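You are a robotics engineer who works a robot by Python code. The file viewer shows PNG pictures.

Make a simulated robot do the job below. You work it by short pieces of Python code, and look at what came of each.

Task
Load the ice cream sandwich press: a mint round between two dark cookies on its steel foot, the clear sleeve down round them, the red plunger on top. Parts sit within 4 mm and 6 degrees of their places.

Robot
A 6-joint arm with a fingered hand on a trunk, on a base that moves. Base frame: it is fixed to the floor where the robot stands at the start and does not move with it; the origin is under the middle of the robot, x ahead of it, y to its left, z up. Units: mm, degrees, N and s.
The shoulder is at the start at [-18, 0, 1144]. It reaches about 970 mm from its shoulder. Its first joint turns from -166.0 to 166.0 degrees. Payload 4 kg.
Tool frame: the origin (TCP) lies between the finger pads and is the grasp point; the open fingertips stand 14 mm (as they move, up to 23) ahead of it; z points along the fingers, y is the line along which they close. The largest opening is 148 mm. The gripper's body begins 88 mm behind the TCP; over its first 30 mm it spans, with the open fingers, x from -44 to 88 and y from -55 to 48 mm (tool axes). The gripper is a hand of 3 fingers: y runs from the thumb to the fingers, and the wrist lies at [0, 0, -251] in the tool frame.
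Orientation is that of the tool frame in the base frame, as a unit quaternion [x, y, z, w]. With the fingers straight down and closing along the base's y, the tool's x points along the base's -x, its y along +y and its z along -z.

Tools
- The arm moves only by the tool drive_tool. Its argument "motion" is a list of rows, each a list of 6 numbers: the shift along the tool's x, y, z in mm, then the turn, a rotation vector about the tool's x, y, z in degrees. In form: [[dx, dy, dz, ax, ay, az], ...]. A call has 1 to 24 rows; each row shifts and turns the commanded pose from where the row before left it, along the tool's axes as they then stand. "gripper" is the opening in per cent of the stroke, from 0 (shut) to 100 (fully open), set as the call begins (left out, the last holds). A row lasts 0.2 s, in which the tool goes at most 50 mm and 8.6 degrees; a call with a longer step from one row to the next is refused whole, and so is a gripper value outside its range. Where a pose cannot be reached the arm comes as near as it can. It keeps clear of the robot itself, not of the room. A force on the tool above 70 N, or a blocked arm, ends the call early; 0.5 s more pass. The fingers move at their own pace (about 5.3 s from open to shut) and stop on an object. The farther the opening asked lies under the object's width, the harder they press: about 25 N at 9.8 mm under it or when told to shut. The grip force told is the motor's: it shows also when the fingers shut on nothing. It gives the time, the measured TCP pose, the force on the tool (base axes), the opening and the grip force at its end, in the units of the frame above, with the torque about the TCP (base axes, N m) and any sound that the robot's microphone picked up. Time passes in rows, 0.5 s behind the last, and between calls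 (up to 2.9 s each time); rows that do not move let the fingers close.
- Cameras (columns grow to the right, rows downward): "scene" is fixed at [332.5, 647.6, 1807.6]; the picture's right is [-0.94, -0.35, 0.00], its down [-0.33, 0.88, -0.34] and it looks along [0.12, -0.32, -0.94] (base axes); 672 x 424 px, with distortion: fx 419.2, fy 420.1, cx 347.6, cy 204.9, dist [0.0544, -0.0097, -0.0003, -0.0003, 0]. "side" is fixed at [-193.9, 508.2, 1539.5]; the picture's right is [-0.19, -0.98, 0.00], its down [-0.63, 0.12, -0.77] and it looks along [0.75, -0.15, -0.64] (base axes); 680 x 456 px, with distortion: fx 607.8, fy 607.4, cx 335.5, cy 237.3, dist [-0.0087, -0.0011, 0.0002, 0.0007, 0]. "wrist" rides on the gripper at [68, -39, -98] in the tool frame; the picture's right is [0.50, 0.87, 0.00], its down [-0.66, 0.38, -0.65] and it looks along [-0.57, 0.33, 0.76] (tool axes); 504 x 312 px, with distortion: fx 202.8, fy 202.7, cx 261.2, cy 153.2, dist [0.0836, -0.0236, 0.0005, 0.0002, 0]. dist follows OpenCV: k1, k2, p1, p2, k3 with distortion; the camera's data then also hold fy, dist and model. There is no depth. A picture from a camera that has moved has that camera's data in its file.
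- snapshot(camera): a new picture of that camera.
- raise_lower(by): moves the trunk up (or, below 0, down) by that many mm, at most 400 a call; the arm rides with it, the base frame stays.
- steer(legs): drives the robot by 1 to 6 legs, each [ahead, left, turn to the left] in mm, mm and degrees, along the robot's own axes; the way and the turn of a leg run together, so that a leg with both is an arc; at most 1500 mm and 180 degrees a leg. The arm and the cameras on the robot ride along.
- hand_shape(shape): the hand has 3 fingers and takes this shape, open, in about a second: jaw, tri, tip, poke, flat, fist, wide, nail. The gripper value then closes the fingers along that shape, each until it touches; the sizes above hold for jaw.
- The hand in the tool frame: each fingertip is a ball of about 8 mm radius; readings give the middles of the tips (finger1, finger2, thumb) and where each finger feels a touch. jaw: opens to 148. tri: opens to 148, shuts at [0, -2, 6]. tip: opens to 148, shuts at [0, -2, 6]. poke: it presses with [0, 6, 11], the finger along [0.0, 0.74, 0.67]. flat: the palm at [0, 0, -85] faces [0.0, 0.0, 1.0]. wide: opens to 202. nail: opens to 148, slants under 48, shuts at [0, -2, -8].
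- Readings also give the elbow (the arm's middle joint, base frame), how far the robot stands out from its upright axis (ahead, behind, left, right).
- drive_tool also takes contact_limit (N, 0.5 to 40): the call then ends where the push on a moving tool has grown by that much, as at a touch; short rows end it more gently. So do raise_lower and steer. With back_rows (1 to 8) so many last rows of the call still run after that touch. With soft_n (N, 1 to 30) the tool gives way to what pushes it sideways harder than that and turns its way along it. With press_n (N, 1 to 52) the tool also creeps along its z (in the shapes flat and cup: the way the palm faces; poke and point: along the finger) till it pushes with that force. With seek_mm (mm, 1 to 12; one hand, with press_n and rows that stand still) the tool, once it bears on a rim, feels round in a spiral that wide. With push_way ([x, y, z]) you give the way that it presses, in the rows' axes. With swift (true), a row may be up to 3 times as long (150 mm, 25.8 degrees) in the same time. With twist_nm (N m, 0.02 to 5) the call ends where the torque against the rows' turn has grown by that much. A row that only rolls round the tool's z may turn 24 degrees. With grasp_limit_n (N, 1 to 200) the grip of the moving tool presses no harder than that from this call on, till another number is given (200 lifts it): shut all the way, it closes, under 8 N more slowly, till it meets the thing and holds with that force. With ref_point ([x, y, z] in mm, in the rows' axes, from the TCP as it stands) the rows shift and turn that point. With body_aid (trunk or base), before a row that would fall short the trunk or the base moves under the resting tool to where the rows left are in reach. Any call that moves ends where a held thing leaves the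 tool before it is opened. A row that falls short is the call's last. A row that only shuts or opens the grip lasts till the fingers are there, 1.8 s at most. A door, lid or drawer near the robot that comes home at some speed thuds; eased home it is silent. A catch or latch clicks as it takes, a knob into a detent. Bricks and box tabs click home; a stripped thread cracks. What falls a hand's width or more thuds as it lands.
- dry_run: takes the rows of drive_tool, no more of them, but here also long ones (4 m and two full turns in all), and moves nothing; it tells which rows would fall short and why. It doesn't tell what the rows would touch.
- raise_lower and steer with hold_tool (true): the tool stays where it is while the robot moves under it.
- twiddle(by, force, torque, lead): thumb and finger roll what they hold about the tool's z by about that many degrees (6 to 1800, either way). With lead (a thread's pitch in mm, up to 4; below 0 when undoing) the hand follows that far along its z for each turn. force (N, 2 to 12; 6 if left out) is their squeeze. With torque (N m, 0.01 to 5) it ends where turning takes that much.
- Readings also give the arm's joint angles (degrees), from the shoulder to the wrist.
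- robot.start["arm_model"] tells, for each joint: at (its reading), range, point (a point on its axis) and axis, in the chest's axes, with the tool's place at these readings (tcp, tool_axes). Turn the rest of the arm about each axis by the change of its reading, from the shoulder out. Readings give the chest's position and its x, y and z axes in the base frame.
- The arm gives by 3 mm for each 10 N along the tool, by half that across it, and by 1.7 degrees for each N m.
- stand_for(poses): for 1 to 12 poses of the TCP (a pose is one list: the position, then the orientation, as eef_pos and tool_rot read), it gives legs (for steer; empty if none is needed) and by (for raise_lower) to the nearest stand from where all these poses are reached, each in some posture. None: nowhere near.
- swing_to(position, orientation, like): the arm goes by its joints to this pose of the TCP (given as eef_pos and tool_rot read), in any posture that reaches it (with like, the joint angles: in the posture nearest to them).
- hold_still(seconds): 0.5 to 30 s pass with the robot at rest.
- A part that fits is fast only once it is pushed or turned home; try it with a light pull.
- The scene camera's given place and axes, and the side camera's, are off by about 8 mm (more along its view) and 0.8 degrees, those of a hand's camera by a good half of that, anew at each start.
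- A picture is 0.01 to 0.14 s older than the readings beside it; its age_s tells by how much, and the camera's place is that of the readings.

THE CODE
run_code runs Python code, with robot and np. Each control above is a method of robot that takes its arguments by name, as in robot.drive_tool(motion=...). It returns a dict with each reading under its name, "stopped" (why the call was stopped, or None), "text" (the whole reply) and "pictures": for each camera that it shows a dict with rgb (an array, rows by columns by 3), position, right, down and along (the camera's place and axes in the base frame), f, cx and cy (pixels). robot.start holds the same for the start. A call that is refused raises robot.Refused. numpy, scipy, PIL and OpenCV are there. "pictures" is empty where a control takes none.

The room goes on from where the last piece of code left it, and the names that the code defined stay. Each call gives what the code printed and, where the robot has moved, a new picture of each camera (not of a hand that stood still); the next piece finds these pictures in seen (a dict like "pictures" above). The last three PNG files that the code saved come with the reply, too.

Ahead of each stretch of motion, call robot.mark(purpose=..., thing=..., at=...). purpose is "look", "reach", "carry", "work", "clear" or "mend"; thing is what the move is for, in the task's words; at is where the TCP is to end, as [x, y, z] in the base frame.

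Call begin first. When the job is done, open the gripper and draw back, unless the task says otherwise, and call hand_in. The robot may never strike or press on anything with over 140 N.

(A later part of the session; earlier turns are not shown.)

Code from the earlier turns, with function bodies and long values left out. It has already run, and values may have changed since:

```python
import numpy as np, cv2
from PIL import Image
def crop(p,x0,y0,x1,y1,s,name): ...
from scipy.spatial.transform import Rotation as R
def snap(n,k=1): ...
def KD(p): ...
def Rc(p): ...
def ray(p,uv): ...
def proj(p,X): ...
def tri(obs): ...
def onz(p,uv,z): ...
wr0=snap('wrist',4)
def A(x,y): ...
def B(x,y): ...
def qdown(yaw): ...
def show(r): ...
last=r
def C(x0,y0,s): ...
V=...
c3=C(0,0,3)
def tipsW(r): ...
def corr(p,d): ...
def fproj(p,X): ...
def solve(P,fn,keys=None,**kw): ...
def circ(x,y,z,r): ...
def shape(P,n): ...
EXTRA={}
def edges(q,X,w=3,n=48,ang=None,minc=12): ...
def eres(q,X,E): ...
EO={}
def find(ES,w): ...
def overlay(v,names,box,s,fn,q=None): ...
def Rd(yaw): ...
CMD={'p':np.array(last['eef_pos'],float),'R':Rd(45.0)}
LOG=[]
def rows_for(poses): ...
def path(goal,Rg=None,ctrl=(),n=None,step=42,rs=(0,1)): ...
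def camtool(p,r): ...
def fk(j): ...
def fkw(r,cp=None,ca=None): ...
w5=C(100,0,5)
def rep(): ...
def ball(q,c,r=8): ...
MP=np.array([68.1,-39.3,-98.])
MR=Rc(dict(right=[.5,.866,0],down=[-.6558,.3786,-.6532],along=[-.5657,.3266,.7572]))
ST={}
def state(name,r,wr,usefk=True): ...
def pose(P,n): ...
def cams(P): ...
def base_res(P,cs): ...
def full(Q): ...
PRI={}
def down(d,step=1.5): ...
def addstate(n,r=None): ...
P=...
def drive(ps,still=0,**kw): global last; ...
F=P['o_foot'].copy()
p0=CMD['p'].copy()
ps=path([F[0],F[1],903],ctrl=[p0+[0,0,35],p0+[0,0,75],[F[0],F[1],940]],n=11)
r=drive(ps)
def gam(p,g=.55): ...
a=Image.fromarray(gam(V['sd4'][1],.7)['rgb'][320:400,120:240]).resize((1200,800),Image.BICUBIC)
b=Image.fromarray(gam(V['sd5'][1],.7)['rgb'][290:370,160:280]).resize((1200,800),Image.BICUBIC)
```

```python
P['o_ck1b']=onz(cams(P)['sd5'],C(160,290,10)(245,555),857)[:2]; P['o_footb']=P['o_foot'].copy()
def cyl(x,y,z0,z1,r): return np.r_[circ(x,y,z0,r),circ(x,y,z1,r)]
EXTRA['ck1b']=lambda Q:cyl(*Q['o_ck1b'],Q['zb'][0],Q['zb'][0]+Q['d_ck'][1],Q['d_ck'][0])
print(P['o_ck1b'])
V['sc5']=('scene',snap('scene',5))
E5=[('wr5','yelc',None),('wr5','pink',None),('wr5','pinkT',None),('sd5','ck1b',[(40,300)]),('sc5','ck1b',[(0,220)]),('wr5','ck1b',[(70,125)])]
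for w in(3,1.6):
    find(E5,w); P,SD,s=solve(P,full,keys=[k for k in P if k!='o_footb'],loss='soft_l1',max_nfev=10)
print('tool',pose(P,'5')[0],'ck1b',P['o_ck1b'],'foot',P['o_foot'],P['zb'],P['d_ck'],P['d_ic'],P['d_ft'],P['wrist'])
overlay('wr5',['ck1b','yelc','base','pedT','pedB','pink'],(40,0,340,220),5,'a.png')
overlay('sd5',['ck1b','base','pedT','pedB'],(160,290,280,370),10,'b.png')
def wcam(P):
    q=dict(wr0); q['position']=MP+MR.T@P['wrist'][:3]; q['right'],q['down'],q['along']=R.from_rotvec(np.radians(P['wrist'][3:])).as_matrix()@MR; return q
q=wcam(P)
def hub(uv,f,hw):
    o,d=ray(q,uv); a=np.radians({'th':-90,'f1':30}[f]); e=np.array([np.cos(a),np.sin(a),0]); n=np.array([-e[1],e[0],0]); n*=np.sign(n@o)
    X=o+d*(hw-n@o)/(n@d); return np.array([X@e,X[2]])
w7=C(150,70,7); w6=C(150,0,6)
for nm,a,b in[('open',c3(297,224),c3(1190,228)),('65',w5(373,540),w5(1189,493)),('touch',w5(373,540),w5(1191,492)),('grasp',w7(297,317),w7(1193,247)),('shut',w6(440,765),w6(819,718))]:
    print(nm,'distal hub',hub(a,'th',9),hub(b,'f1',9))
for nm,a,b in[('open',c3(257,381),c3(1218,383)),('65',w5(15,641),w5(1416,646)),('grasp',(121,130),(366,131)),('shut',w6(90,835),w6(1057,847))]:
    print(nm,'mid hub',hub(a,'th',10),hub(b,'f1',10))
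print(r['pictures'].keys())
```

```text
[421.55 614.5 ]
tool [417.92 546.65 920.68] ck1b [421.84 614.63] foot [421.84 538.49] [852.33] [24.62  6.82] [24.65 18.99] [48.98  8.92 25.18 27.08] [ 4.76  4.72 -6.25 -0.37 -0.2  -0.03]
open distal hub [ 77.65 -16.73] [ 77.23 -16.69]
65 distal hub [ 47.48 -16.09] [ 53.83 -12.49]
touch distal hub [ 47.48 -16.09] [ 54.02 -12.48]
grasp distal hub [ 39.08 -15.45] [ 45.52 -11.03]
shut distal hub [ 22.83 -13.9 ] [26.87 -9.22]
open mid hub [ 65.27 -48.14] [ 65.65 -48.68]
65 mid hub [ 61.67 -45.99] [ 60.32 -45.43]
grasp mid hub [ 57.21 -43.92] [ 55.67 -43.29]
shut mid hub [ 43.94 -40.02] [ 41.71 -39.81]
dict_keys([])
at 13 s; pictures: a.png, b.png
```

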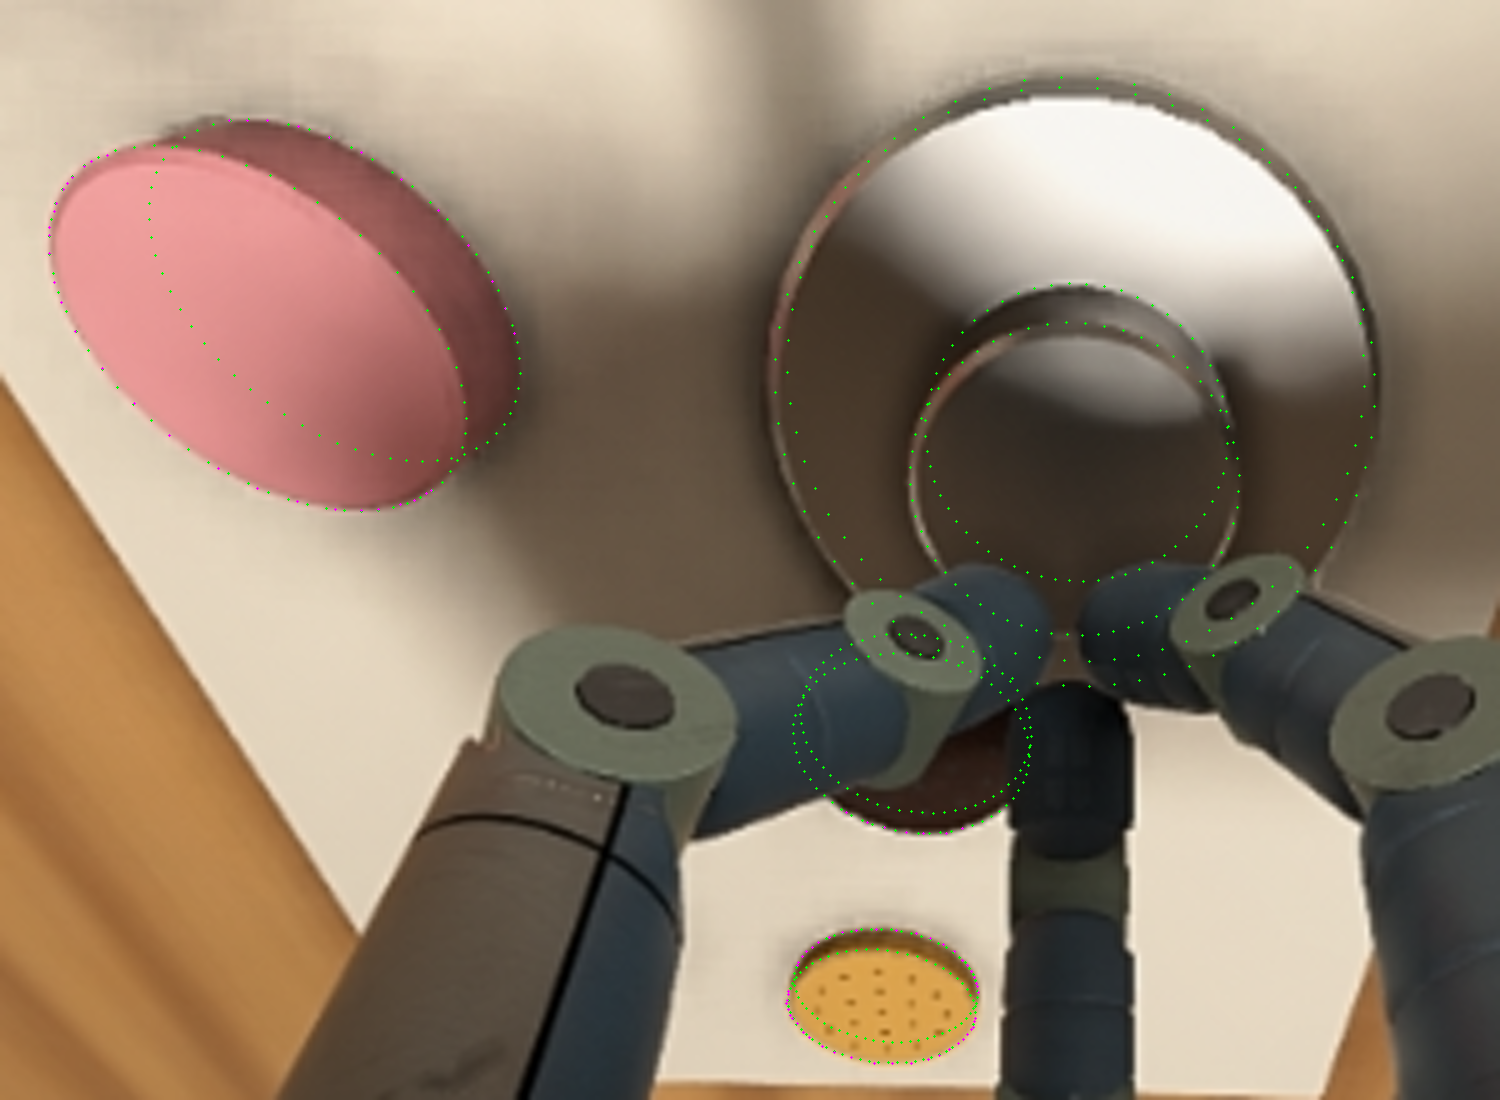

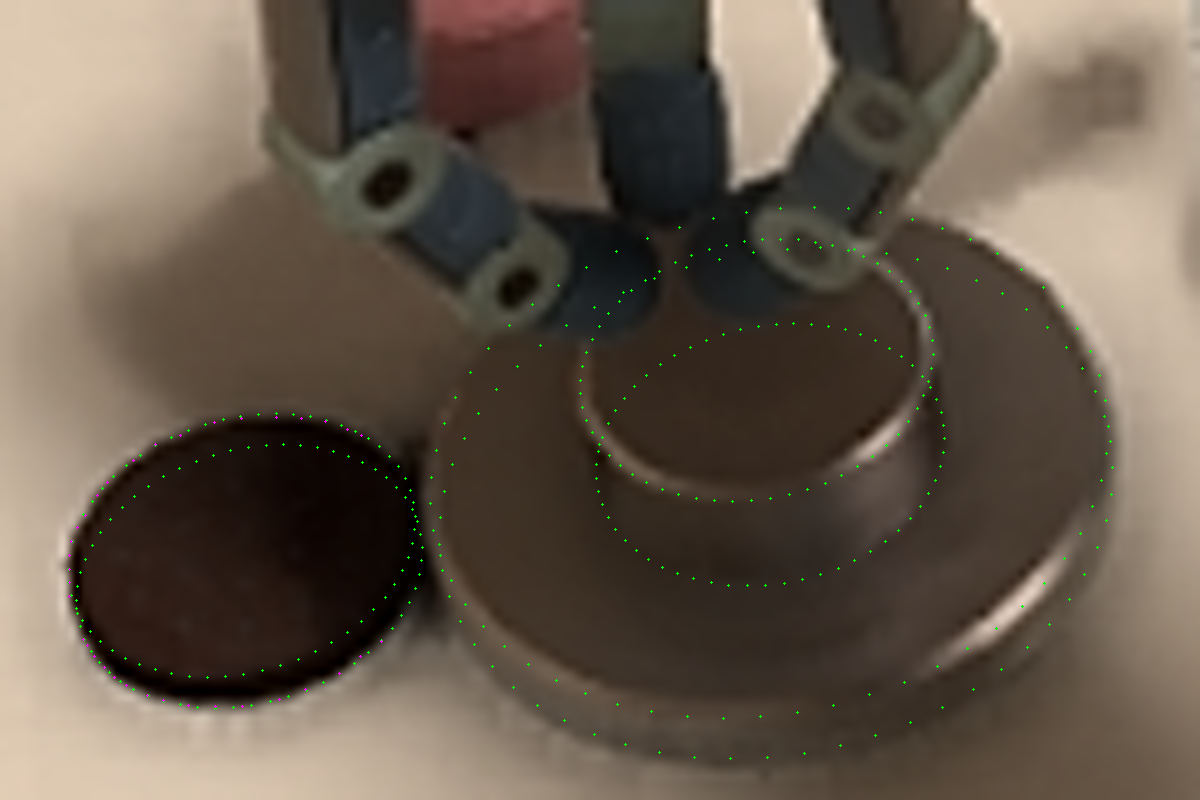

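```python
del P['o_footb']
CMD['p']=pose(P,'5')[0].copy(); CMD['R']=R.from_matrix(pose(P,'5')[1])
c=P['o_ck1b']
robot.mark(purpose="mend",thing="dark cookie",at=[c[0],c[1],855])
r=robot.hand_shape(shape='nail'); print(r['text'])
r=drive(path([c[0],c[1],885],Rd(60),ctrl=[[c[0],c[1],925]],n=14,rs=(0,.8)),gripper=41)
```

```text
t: 14.1
eef_pos: [417.5, 547.3, 920.4]
tool_rot: [-0.696, 0.718, 0.0, -0.002]
wrist_force: [0.2, 0.9, 0.9]
torque: [0.0, 0.02, 0.0]
grip_width: 139.6
finger_force: 0.0
shape: nail
fingertips: [[68.3, 40.0, 6.4], [-68.3, 39.7, 6.6], [0.3, -79.7, 7.8]]
joint angles: [8.0, 29.6, 0.0, 107.3, 1.4, 37.0, -142.2]
elbow: [227.1, 407.1, 1424.3]
trunk travel left (down, up): [-292.0, 25.0]
robot x, y, heading: [48.7, 264.1, 44.9]
stands out: [531.0, 263.0, 398.0, 260.0]
chest position: [9.3, 232.2, 1148.8]
chest axes: [[0.701, 0.7045, -0.1111], [-0.7089, 0.7053, 0.0], [0.0784, 0.0788, 0.9938]]
t: 17.5
eef_pos: [419.8, 616.2, 884.4]
tool_rot: [-0.501, 0.866, -0.001, -0.001]
wrist_force: [-0.2, 0.7, -0.4]
torque: [-0.01, 0.0, 0.0]
grip_width: 60.4
finger_force: 0.2
shape: nail
fingertips: [[32.7, 18.9, -1.0], [-33.1, 18.8, -0.7], [0.3, -37.4, -1.0]]
joint angles: [2.2, 38.3, 0.0, 97.3, 0.4, 38.1, -107.5]
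chest position: [9.3, 232.2, 1148.8]
cmd [421.84 614.63 885.  ] meas-cmd [-2.04  1.57 -0.6 ] rot err [-0.16  0.04  0.1 ]
at 17 s; pictures: scene, wrist, side
```

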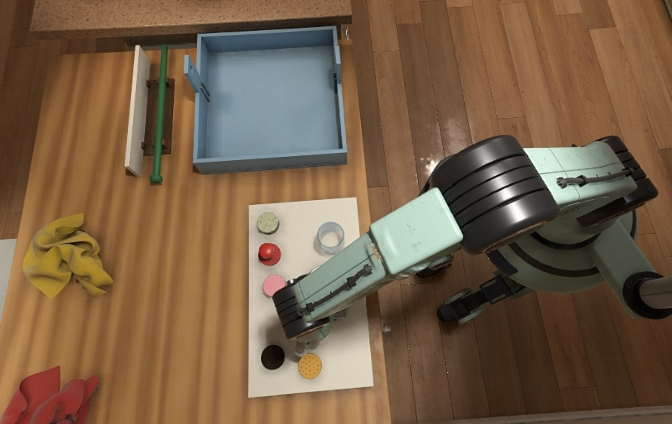

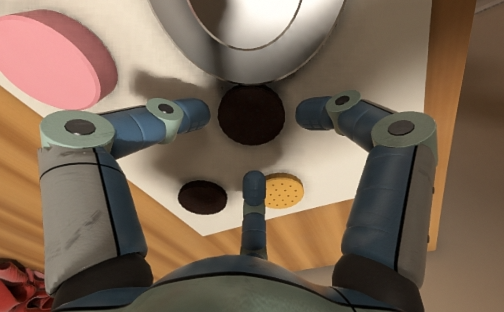

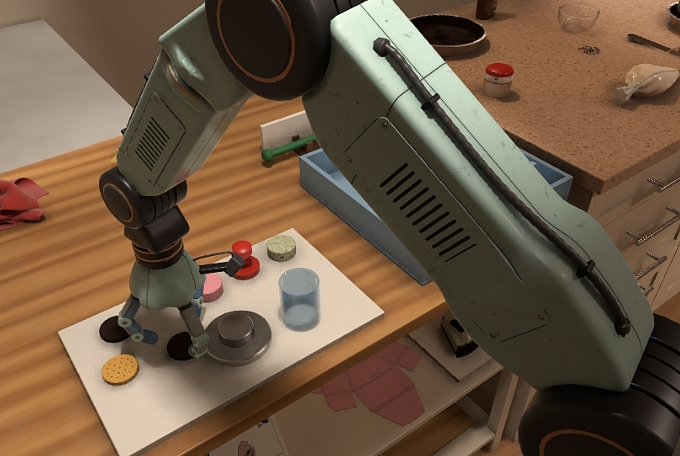

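```python
addstate('6')
E6=[('wr6','ck1b',[(310,230)]),('wr6','ck2',None),('wr6','pink',[(250,20)]),('wr6','yelc',[(240,100)])]
for w in(3,1.6):
    find(E6,w); P,SD,s=solve(P,full,loss='soft_l1',max_nfev=10)
print('tool',pose(P,'6')[0],'ck1b',P['o_ck1b'],'ck2',P['o_ck2'],'foot',P['o_foot'],P['zb'],P['d_ck'],P['d_ic'],P['d_ft'],P['wrist'])
q6=cams(P)['wr6']; t,M=pose(P,'6')
overlay('wr6',['ck1b','ck2']+[ball(q6,t+M@x) for x in ST['6']['tips']],(30,60,450,230),4,'a.png',q=gam(q6,.7))
crop(gam(V['sd6'][1],.7),110,300,230,380,10,'b.png')
```

```text
state 6 [[419.8, 616.2, 884.4], [419.5, 616.3, 884.0], [420.5, 615.6, 884.6]] [419.92 616.03 884.35] [60.12  0.05 -0.04]
tool [419.78 615.76 884.46] ck1b [421.95 614.76] ck2 [475.82 713.6 ] foot [421.95 538.55] [852.29] [24.64  6.82] [24.65 19.02] [48.99  8.9  25.19 27.07] [ 4.77  4.66 -6.33 -0.35 -0.19 -0.03]
at 17 s; pictures: a.png, b.png
```

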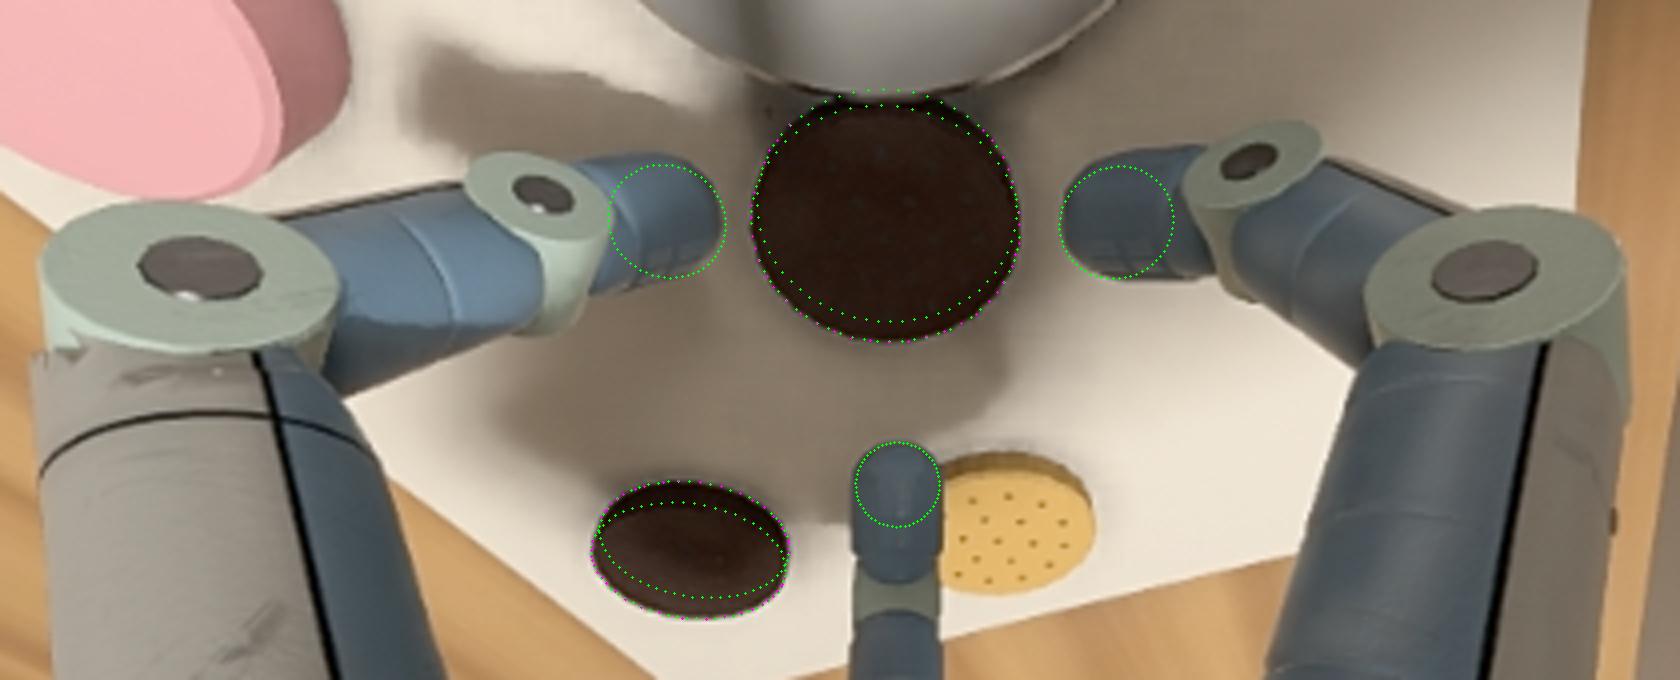

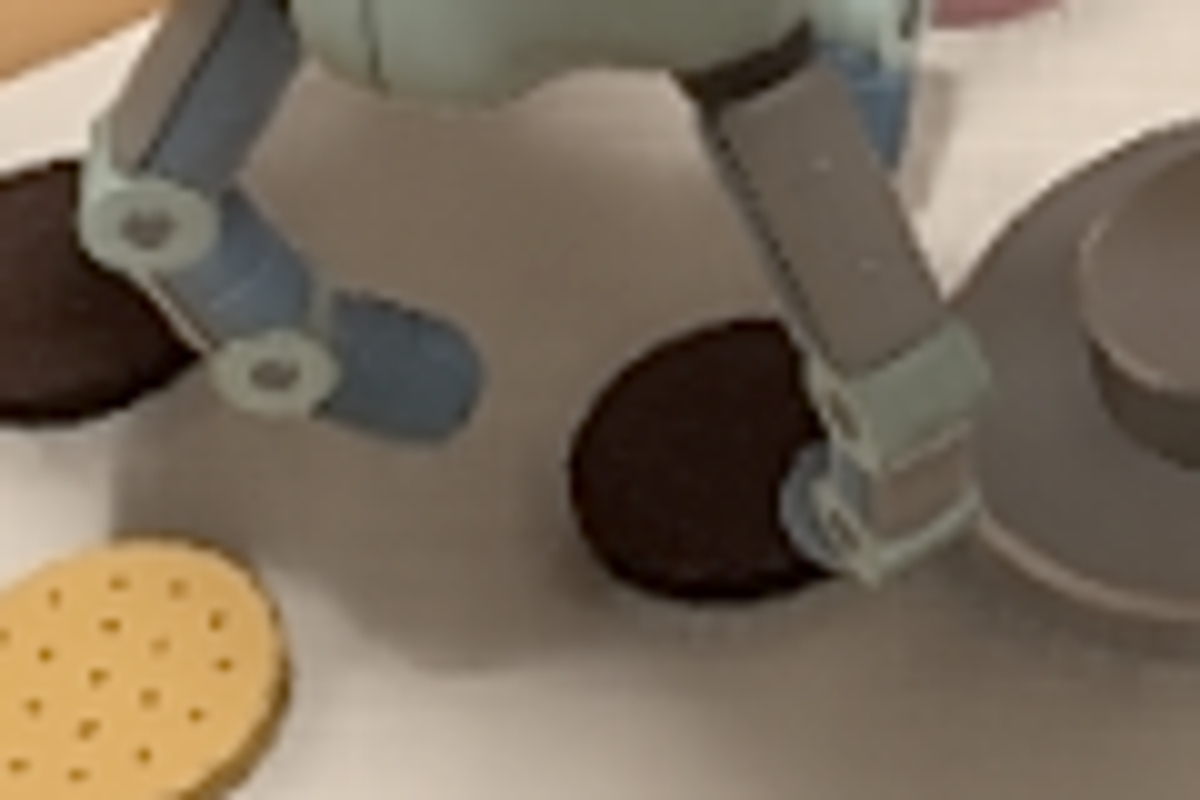

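```python
CMD['p']=pose(P,'6')[0].copy(); c=P['o_ck1b']
r=drive(path([c[0],c[1],866],ctrl=[[c[0],c[1],880]],n=3),gripper=36.5)
r=drive(down(15),contact_limit=4)
```

```text
t: 18.6
eef_pos: [422.9, 616.9, 866.3]
tool_rot: [-0.501, 0.866, 0.0, -0.001]
wrist_force: [0.3, 0.4, 0.6]
torque: [-0.01, -0.05, 0.01]
grip_width: 53.0
finger_force: 0.1
shape: nail
fingertips: [[29.5, 17.4, -5.4], [-28.8, 15.7, -5.1], [0.6, -35.2, -4.3]]
joint angles: [2.5, 40.5, 0.0, 96.7, 0.5, 36.5, -107.9]
chest position: [9.3, 232.2, 1148.8]
cmd [421.95 614.76 866.  ] meas-cmd [0.95 2.14 0.3 ] rot err [-0.06  0.1   0.1 ]
t: 21.0
eef_pos: [424.2, 617.0, 855.6]
tool_rot: [-0.501, 0.866, 0.0, 0.0]
wrist_force: [-0.2, 0.4, 1.7]
torque: [0.02, -0.04, 0.02]
grip_width: 53.4
finger_force: 0.1
shape: nail
fingertips: [[29.3, 17.0, -5.6], [-29.9, 16.4, -5.6], [0.6, -35.2, -4.3]]
touch: [-, [-27.2, 15.7, 3.8], [-0.1, -31.4, 4.1]]
joint angles: [2.6, 41.7, 0.0, 96.3, 0.5, 35.6, -108.0]
chest position: [9.2, 232.1, 1148.8]
stopped in row 10: the force on the tool changed by as much as was asked; the commanded pose now lies on the row's line, as far along as the tool got
cmd [421.95 614.76 851.  ] meas-cmd [2.25 2.24 4.6 ] rot err [-0.   0.   0.1]
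at 21 s; pictures: scene, wrist, side
```

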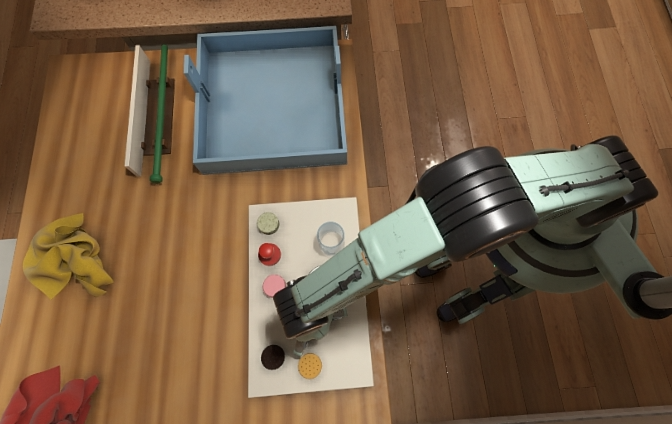

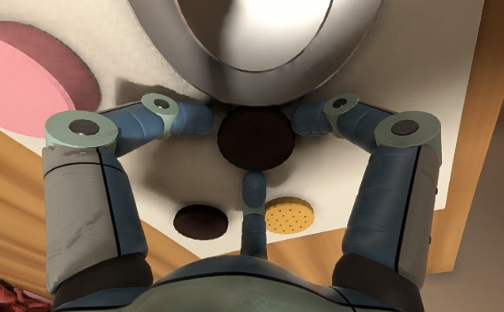

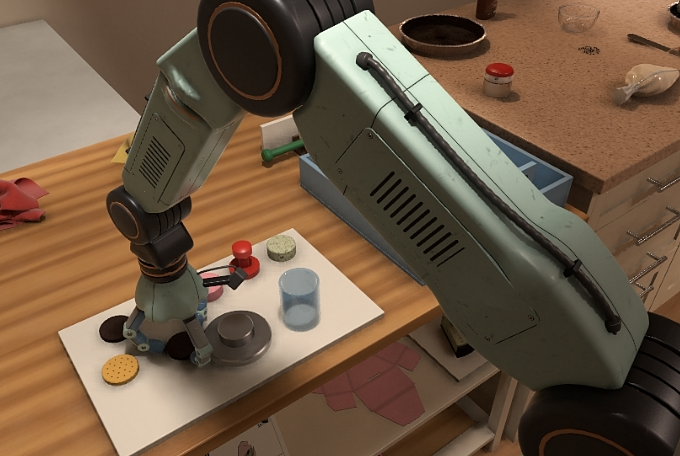

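```python
def local(n,ESn,keys=(),ws=(3,1.6)):
    """fit only this state's pose (and the given keys) to the edges"""
    global P,SD
    ks=['s_'+n]+list(keys)
    def fn(Q):
        cs=cams(Q); r=[Q['s_'+n]/[.6,.6,.6,.07,.07,.07]]
        for v,nm,_ in ESn:
            E=EO[(v,nm)]
            if len(E): r.append(eres(cs[v],shape(Q,nm),E)/.8)
        for f in PRI.values(): r.append(np.atleast_1d(f(Q)))
        return r
    for w in ws:
        find(ESn,w); P,sd,s=solve(P,fn,keys=ks,loss='soft_l1',max_nfev=15)
    cs=cams(P)
    print('tool',pose(P,n)[0],{k:(P[k],sd[k]) for k in keys})
    print([(v,nm,len(EO[(v,nm)]),round(float(np.sqrt(np.mean(eres(cs[v],shape(P,nm),EO[(v,nm)])**2))),2)) for v,nm,_ in ESn if len(EO[(v,nm)])])
addstate('7')
local('7',[('wr7','ck2',None),('wr7','yelc',[(240,100)]),('wr7','ck1b',[(0,80),(110,230)])])
q=cams(P)['wr7']; t,M=pose(P,'7')
overlay('wr7',['ck1b','ck2'],(130,70,380,240),6,'a.png',q=gam(q,.6))
```

```text
state 7 [[424.2, 617.0, 855.6], [425.0, 615.1, 854.9], [425.7, 615.2, 857.1]] [424.97 615.76 855.84] [60.16 -0.02  0.04]
tool [423.99 615.11 856.04] {}
[('wr7', 'ck2', 48, 0.24), ('wr7', 'yelc', 30, 0.22), ('wr7', 'ck1b', 26, 0.37)]
at 21 s; pictures: a.png
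```

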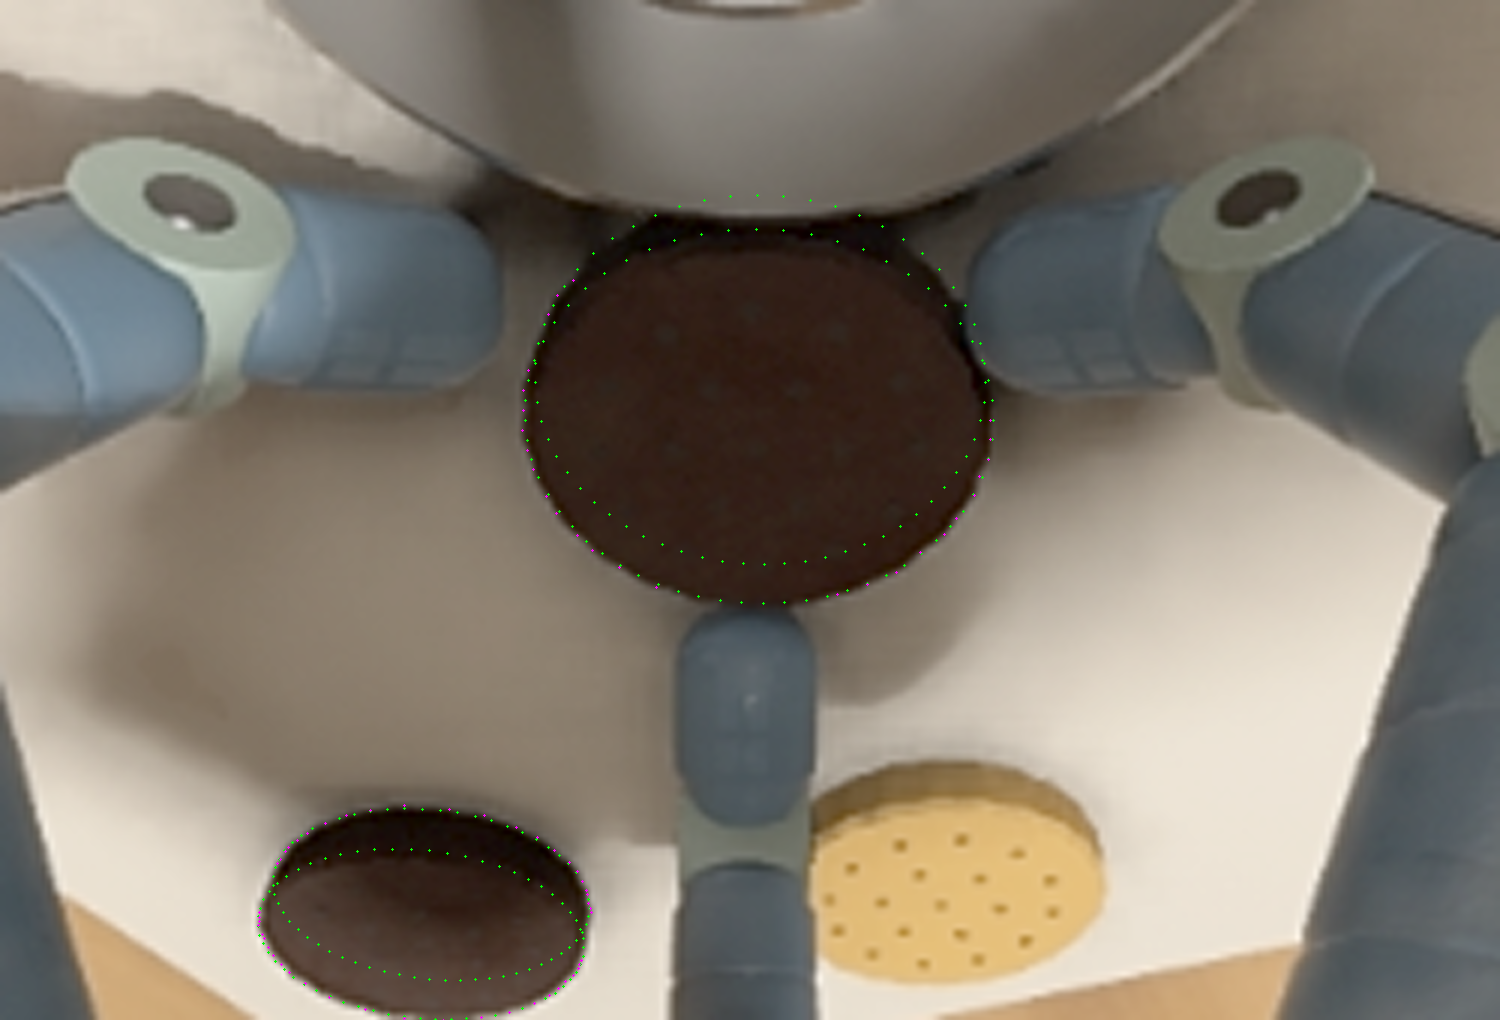

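```python
CMD['p']=pose(P,'7')[0].copy()
p0=CMD['p'].copy()
r=drive([(p0+[-1.9,-.3,-.2],CMD['R']),(p0+[-1.9,-.3,-2.2],CMD['R'])])
r=drive([(p0+[-1.9,-.3,-3.7],CMD['R'])],still=5,gripper=0,grasp_limit_n=5)
```

```text
t: 21.7
eef_pos: [423.1, 615.5, 855.1]
tool_rot: [-0.501, 0.865, 0.0, 0.0]
wrist_force: [1.8, 0.8, 7.9]
torque: [-0.04, -0.06, 0.01]
grip_width: 53.5
finger_force: 0.1
shape: nail
fingertips: [[29.3, 17.0, -5.6], [-31.4, 17.4, -5.0], [0.6, -35.2, -4.3]]
touch: [[27.4, 16.1, 4.3], [-26.8, 18.2, 3.8], [1.0, -32.6, 4.1]]
joint angles: [2.5, 41.7, 0.0, 96.7, 0.5, 35.2, -107.9]
chest position: [9.1, 231.9, 1148.9]
cmd [422.09 614.81 853.84] meas-cmd [1.01 0.69 1.26] rot err [-0.    0.    0.16]
t: 23.0
eef_pos: [423.1, 615.3, 852.3]
tool_rot: [-0.501, 0.866, 0.0, 0.0]
wrist_force: [1.5, -0.3, 1.9]
mean force: [0.61, 0.08, 2.58]
torque: [-0.01, -0.08, 0.0]
grip_width: 47.1
finger_force: 5.4
shape: nail
fingertips: [[27.3, 14.8, -8.0], [-27.0, 14.8, -7.5], [0.3, -31.5, -8.5]]
touch: [[22.2, 12.2, -7.9], [-20.5, 11.3, -8.3], [0.0, -26.3, -4.1]]
joint angles: [2.5, 42.0, 0.0, 96.7, 0.4, 35.0, -107.8]
chest position: [9.3, 232.1, 1148.8]
cmd [422.09 614.81 852.34] meas-cmd [ 1.01  0.49 -0.04] rot err [-0.   0.   0.1]
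at 23 s; pictures: scene, wrist, side
```

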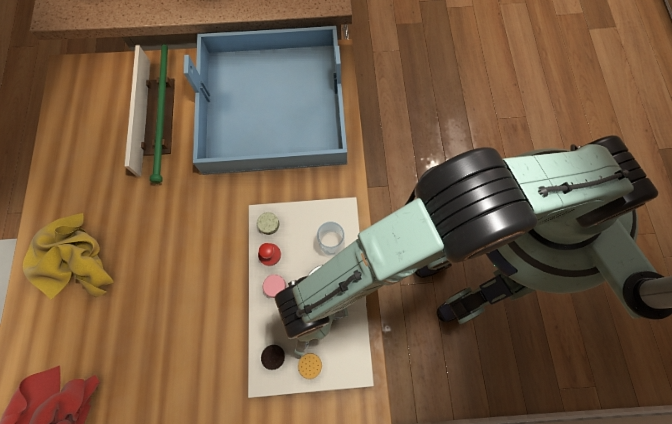

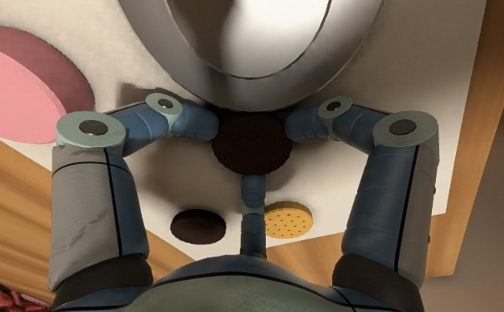

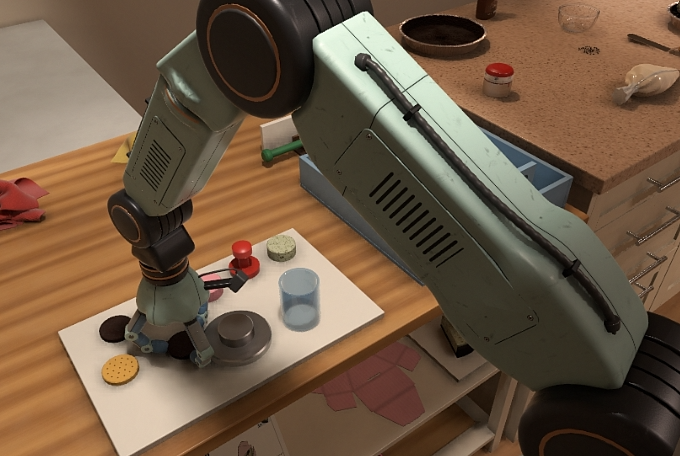

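```python
addstate('8')
F=P['o_foot'].copy()
robot.mark(purpose="carry",thing="dark cookie",at=[F[0],F[1],880])
p0=CMD['p'].copy()
r=drive([(p0+[0,0,3],CMD['R']),(p0+[0,0,7],CMD['R'])])
w_a=snap('wrist',3)
a=np.hstack([gam(x,.55)['rgb'][85:200,180:330] for x in(V['wr8'][1],w_a)])
Image.fromarray(a).resize((a.shape[1]*6,a.shape[0]*6),Image.BICUBIC).save('a.png')
```

```text
state 8 [[423.1, 615.3, 852.3], [423.8, 614.0, 852.6], [423.4, 614.0, 852.6]] [423.44 614.44 852.5 ] [60.07 -0.01 -0.02]
t: 23.8
eef_pos: [422.8, 614.4, 859.9]
tool_rot: [-0.501, 0.866, 0.0, 0.0]
wrist_force: [0.6, -0.5, -0.7]
torque: [-0.02, -0.01, -0.04]
grip_width: 47.0
finger_force: 5.5
shape: nail
fingertips: [[27.3, 14.8, -8.0], [-27.0, 14.8, -7.5], [0.3, -31.5, -8.5]]
touch: [[21.6, 12.1, -8.2], [-21.8, 12.0, -8.1], [1.4, -25.2, -6.7]]
joint angles: [2.5, 41.2, 0.0, 97.1, 0.5, 35.5, -107.9]
chest position: [9.3, 232.2, 1148.8]
cmd [422.09 614.81 859.34] meas-cmd [ 0.71 -0.41  0.56] rot err [-0.   0.   0.1]
at 24 s; pictures: scene, wrist, side, a.png
```

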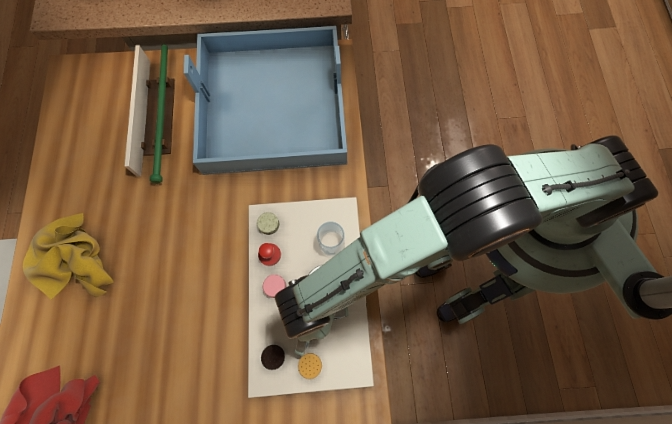

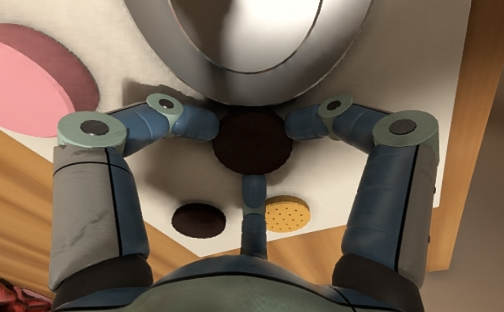

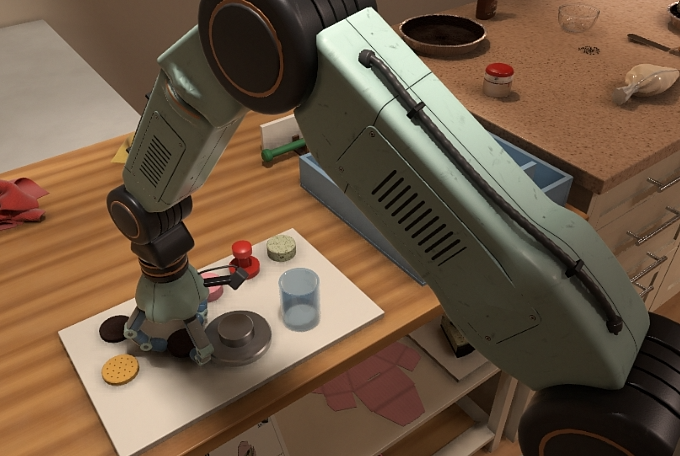

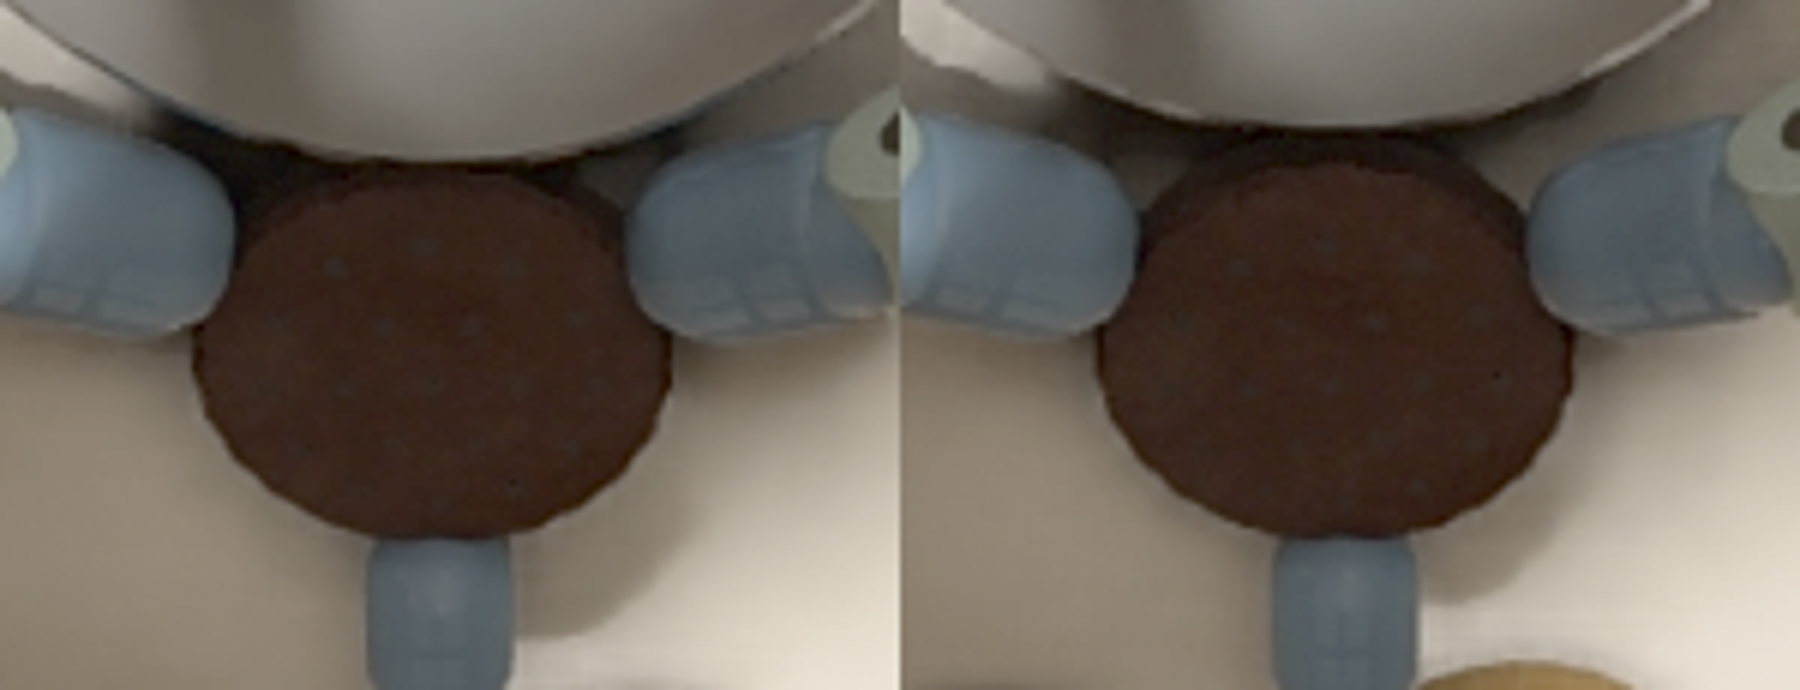

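```python
p0=CMD['p'].copy()
ps=path([F[0]-.4,F[1]+.4,884],ctrl=[p0+[0,0,30],p0+[0,0,50],[F[0],F[1],910]],n=8)
print(np.array([p for p,_ in ps]))
r=drive(ps)
addstate('9')
crop(gam(V['wr9'][1],.6),150,10,360,200,6,'a.png')
crop(gam(V['sd9'][1],.7),180,290,290,375,10,'b.png')
```

```text
[[422.09 614.74 866.53]
 [422.09 613.18 879.12]
 [422.06 604.26 893.19]
 [422.01 586.81 900.82]
 [421.92 567.67 901.86]
 [421.8  551.21 898.13]
 [421.66 541.06 890.75]
 [421.55 538.95 884.  ]]
t: 25.9
eef_pos: [421.3, 537.7, 883.0]
tool_rot: [-0.501, 0.866, 0.001, 0.0]
wrist_force: [0.1, 0.6, -0.1]
torque: [0.0, -0.01, 0.03]
grip_width: 47.0
finger_force: 5.2
shape: nail
fingertips: [[27.3, 14.8, -8.0], [-27.0, 14.8, -7.5], [0.3, -31.5, -8.5]]
touch: [[22.1, 12.1, -8.1], [-21.0, 12.1, -8.5], [0.4, -25.1, -5.9]]
joint angles: [9.1, 33.5, 0.0, 108.2, 2.0, 32.0, -115.7]
chest position: [9.3, 232.3, 1148.8]
cmd [421.55 538.95 884.  ] meas-cmd [-0.25 -1.25 -1.  ] rot err [0.1  0.06 0.1 ]
state 9 [[421.3, 537.7, 883.0], [420.4, 538.3, 883.4], [421.8, 538.0, 884.3]] [421.17 537.98 883.57] [60.12  0.04  0.02]
at 26 s; pictures: scene, wrist, side, a.png, b.png
```

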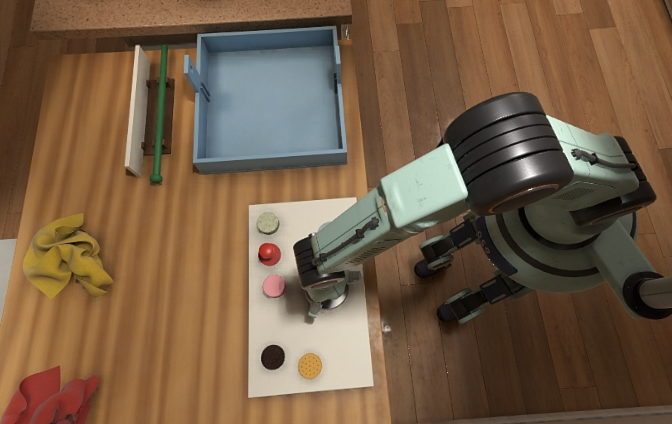

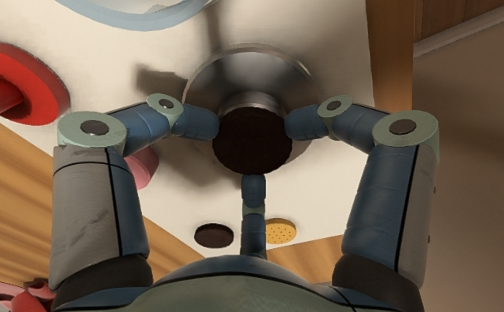

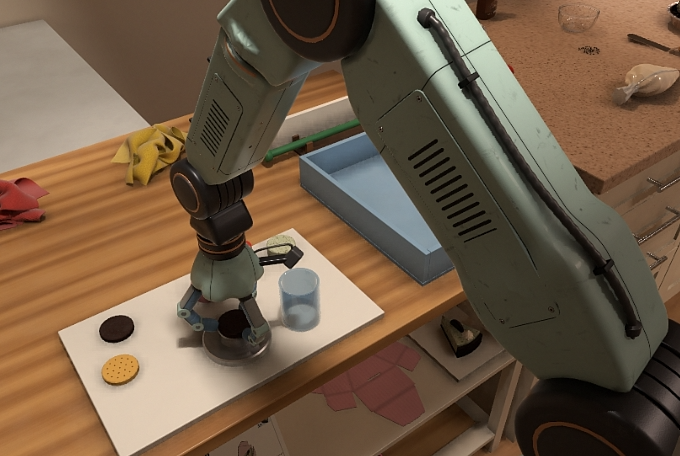

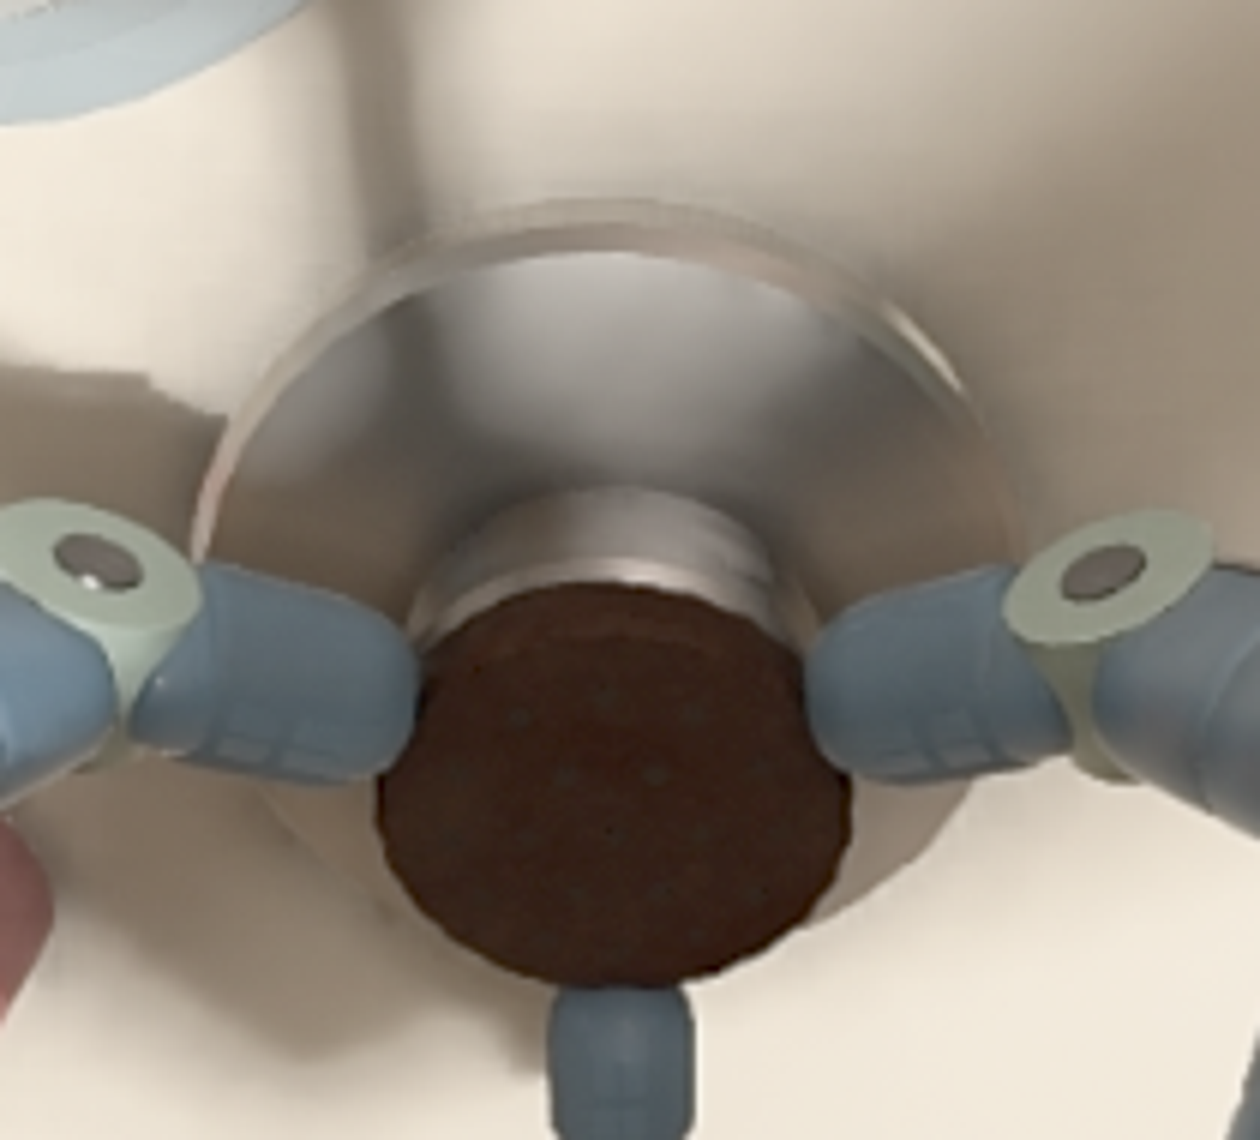

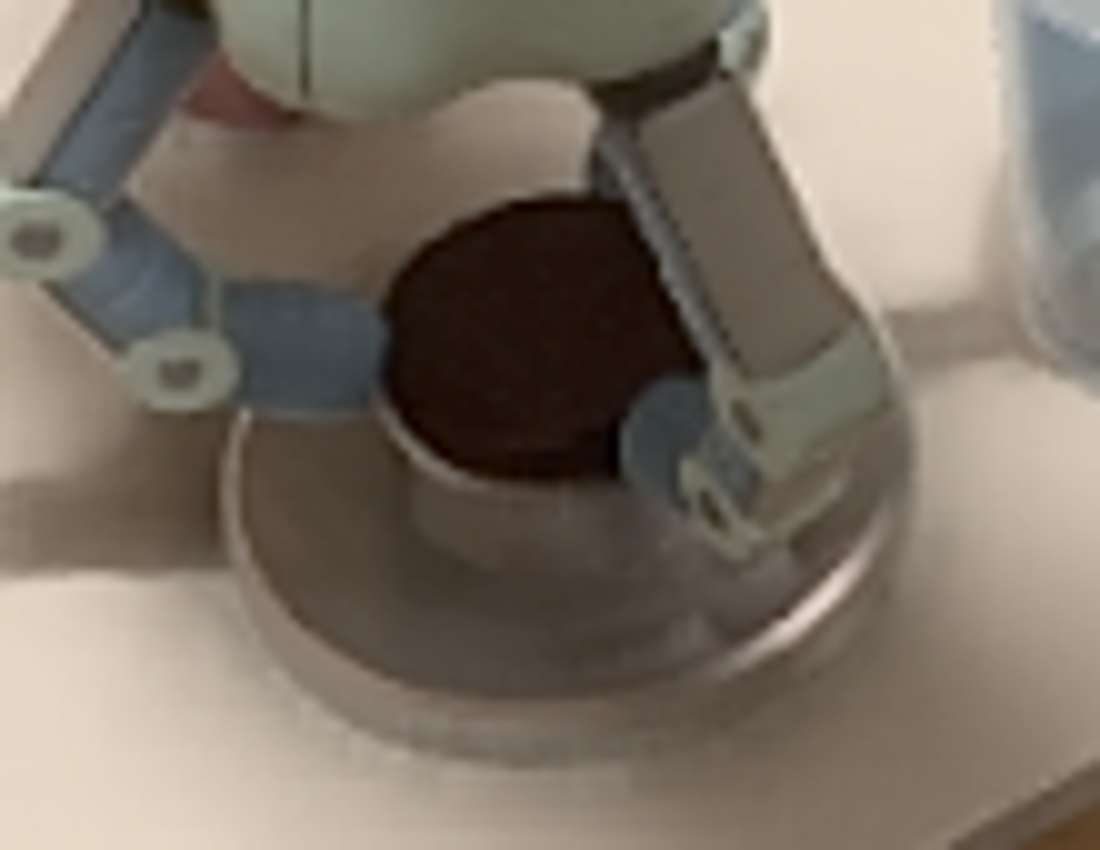

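```python
P['d_bf']=np.array([48.,10.]);P['d_pf']=np.array([23.7,28.]);P['r_ped']=np.array([25.])
EXTRA['bF']=lambda Q:circ(*Q['o_foot'],Q['zb'][0]+Q['d_bf'][1],Q['d_bf'][0])
EXTRA['pF']=lambda Q:circ(*Q['o_foot'],Q['zb'][0]+Q['d_pf'][1],Q['d_pf'][0])
EXTRA['pB']=lambda Q:circ(*Q['o_foot'],Q['zb'][0]+Q['d_bf'][1],Q['r_ped'][0])
for k in[('wr2','baseT'),('wr3','baseT')]: EO.pop(k,None)
def free(name,xyz,d):
    P['h_'+name]=np.array(xyz,float)
    EXTRA[name]=lambda Q:cyl(Q['h_'+name][0],Q['h_'+name][1],Q['h_'+name][2],Q['h_'+name][2]+Q[d][1],Q[d][0])
    EXTRA[name+'T']=lambda Q:circ(Q['h_'+name][0],Q['h_'+name][1],Q['h_'+name][2]+Q[d][1],Q[d][0])
free('k9',[421.2,538,883.4],'d_ck')
E9=[('wr2','bF',[(30,150)]),('wr3','bF',[(30,130)]),('wr3','pF',[(50,130)]),('wr5','bF',[(150,10)]),('wr5','pF',[(150,300),(0,30)]),('wr5','pB',[(225,300)]),
('wr9','bF',[(200,320)]),('wr9','pB',[(255,320)]),('wr9','ck2',[(40,320)]),('wr9','yelc',[(240,100)]),('wr9','k9',[(240,305),(0,75),(110,175)]),('sd9','k9',[(80,140),(210,280)]),('wr6','bF',[(40,140)]),('wr6','pF',[(10,130)])]
for w in(2,1.3):
    find(E9,w); P,SD,s=solve(P,full,loss='soft_l1',max_nfev=10)
for k in('o_foot','h_k9','zb','d_bf','d_pf','r_ped','d_ck','wrist'): print(k,P[k],SD[k])
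print('tool',pose(P,'9')[0])
cs=cams(P)
overlay('wr9',['k9','bF','pF','pB'],(150,10,360,200),6,'a.png',q=gam(cs['wr9'],.6))
overlay('sd9',['k9','bF','pF','pB'],(180,290,290,375),10,'b.png',q=gam(cs['sd9'],.6))
overlay('wr5',['bF','pF','pB'],(180,0,330,150),7,'c.png',q=gam(cs['wr5'],.8))
```

```text
o_foot [421.98 538.66] [0.44 0.45]
h_k9 [421.33 538.01 883.65] [0.48 0.53 0.61]
zb [852.23] [0.53]
d_bf [48.13 10.51] [0.17 0.65]
d_pf [24.05 28.72] [0.12 0.71]
r_ped [25.38] [0.19]
d_ck [24.65  6.99] [0.07 0.19]
wrist [ 5.03  4.43 -6.66 -0.3  -0.13 -0.02] [0.43 0.41 0.49 0.08 0.08 0.09]
tool [420.86 537.86 883.6 ]
at 26 s; pictures: a.png, b.png, c.png
```

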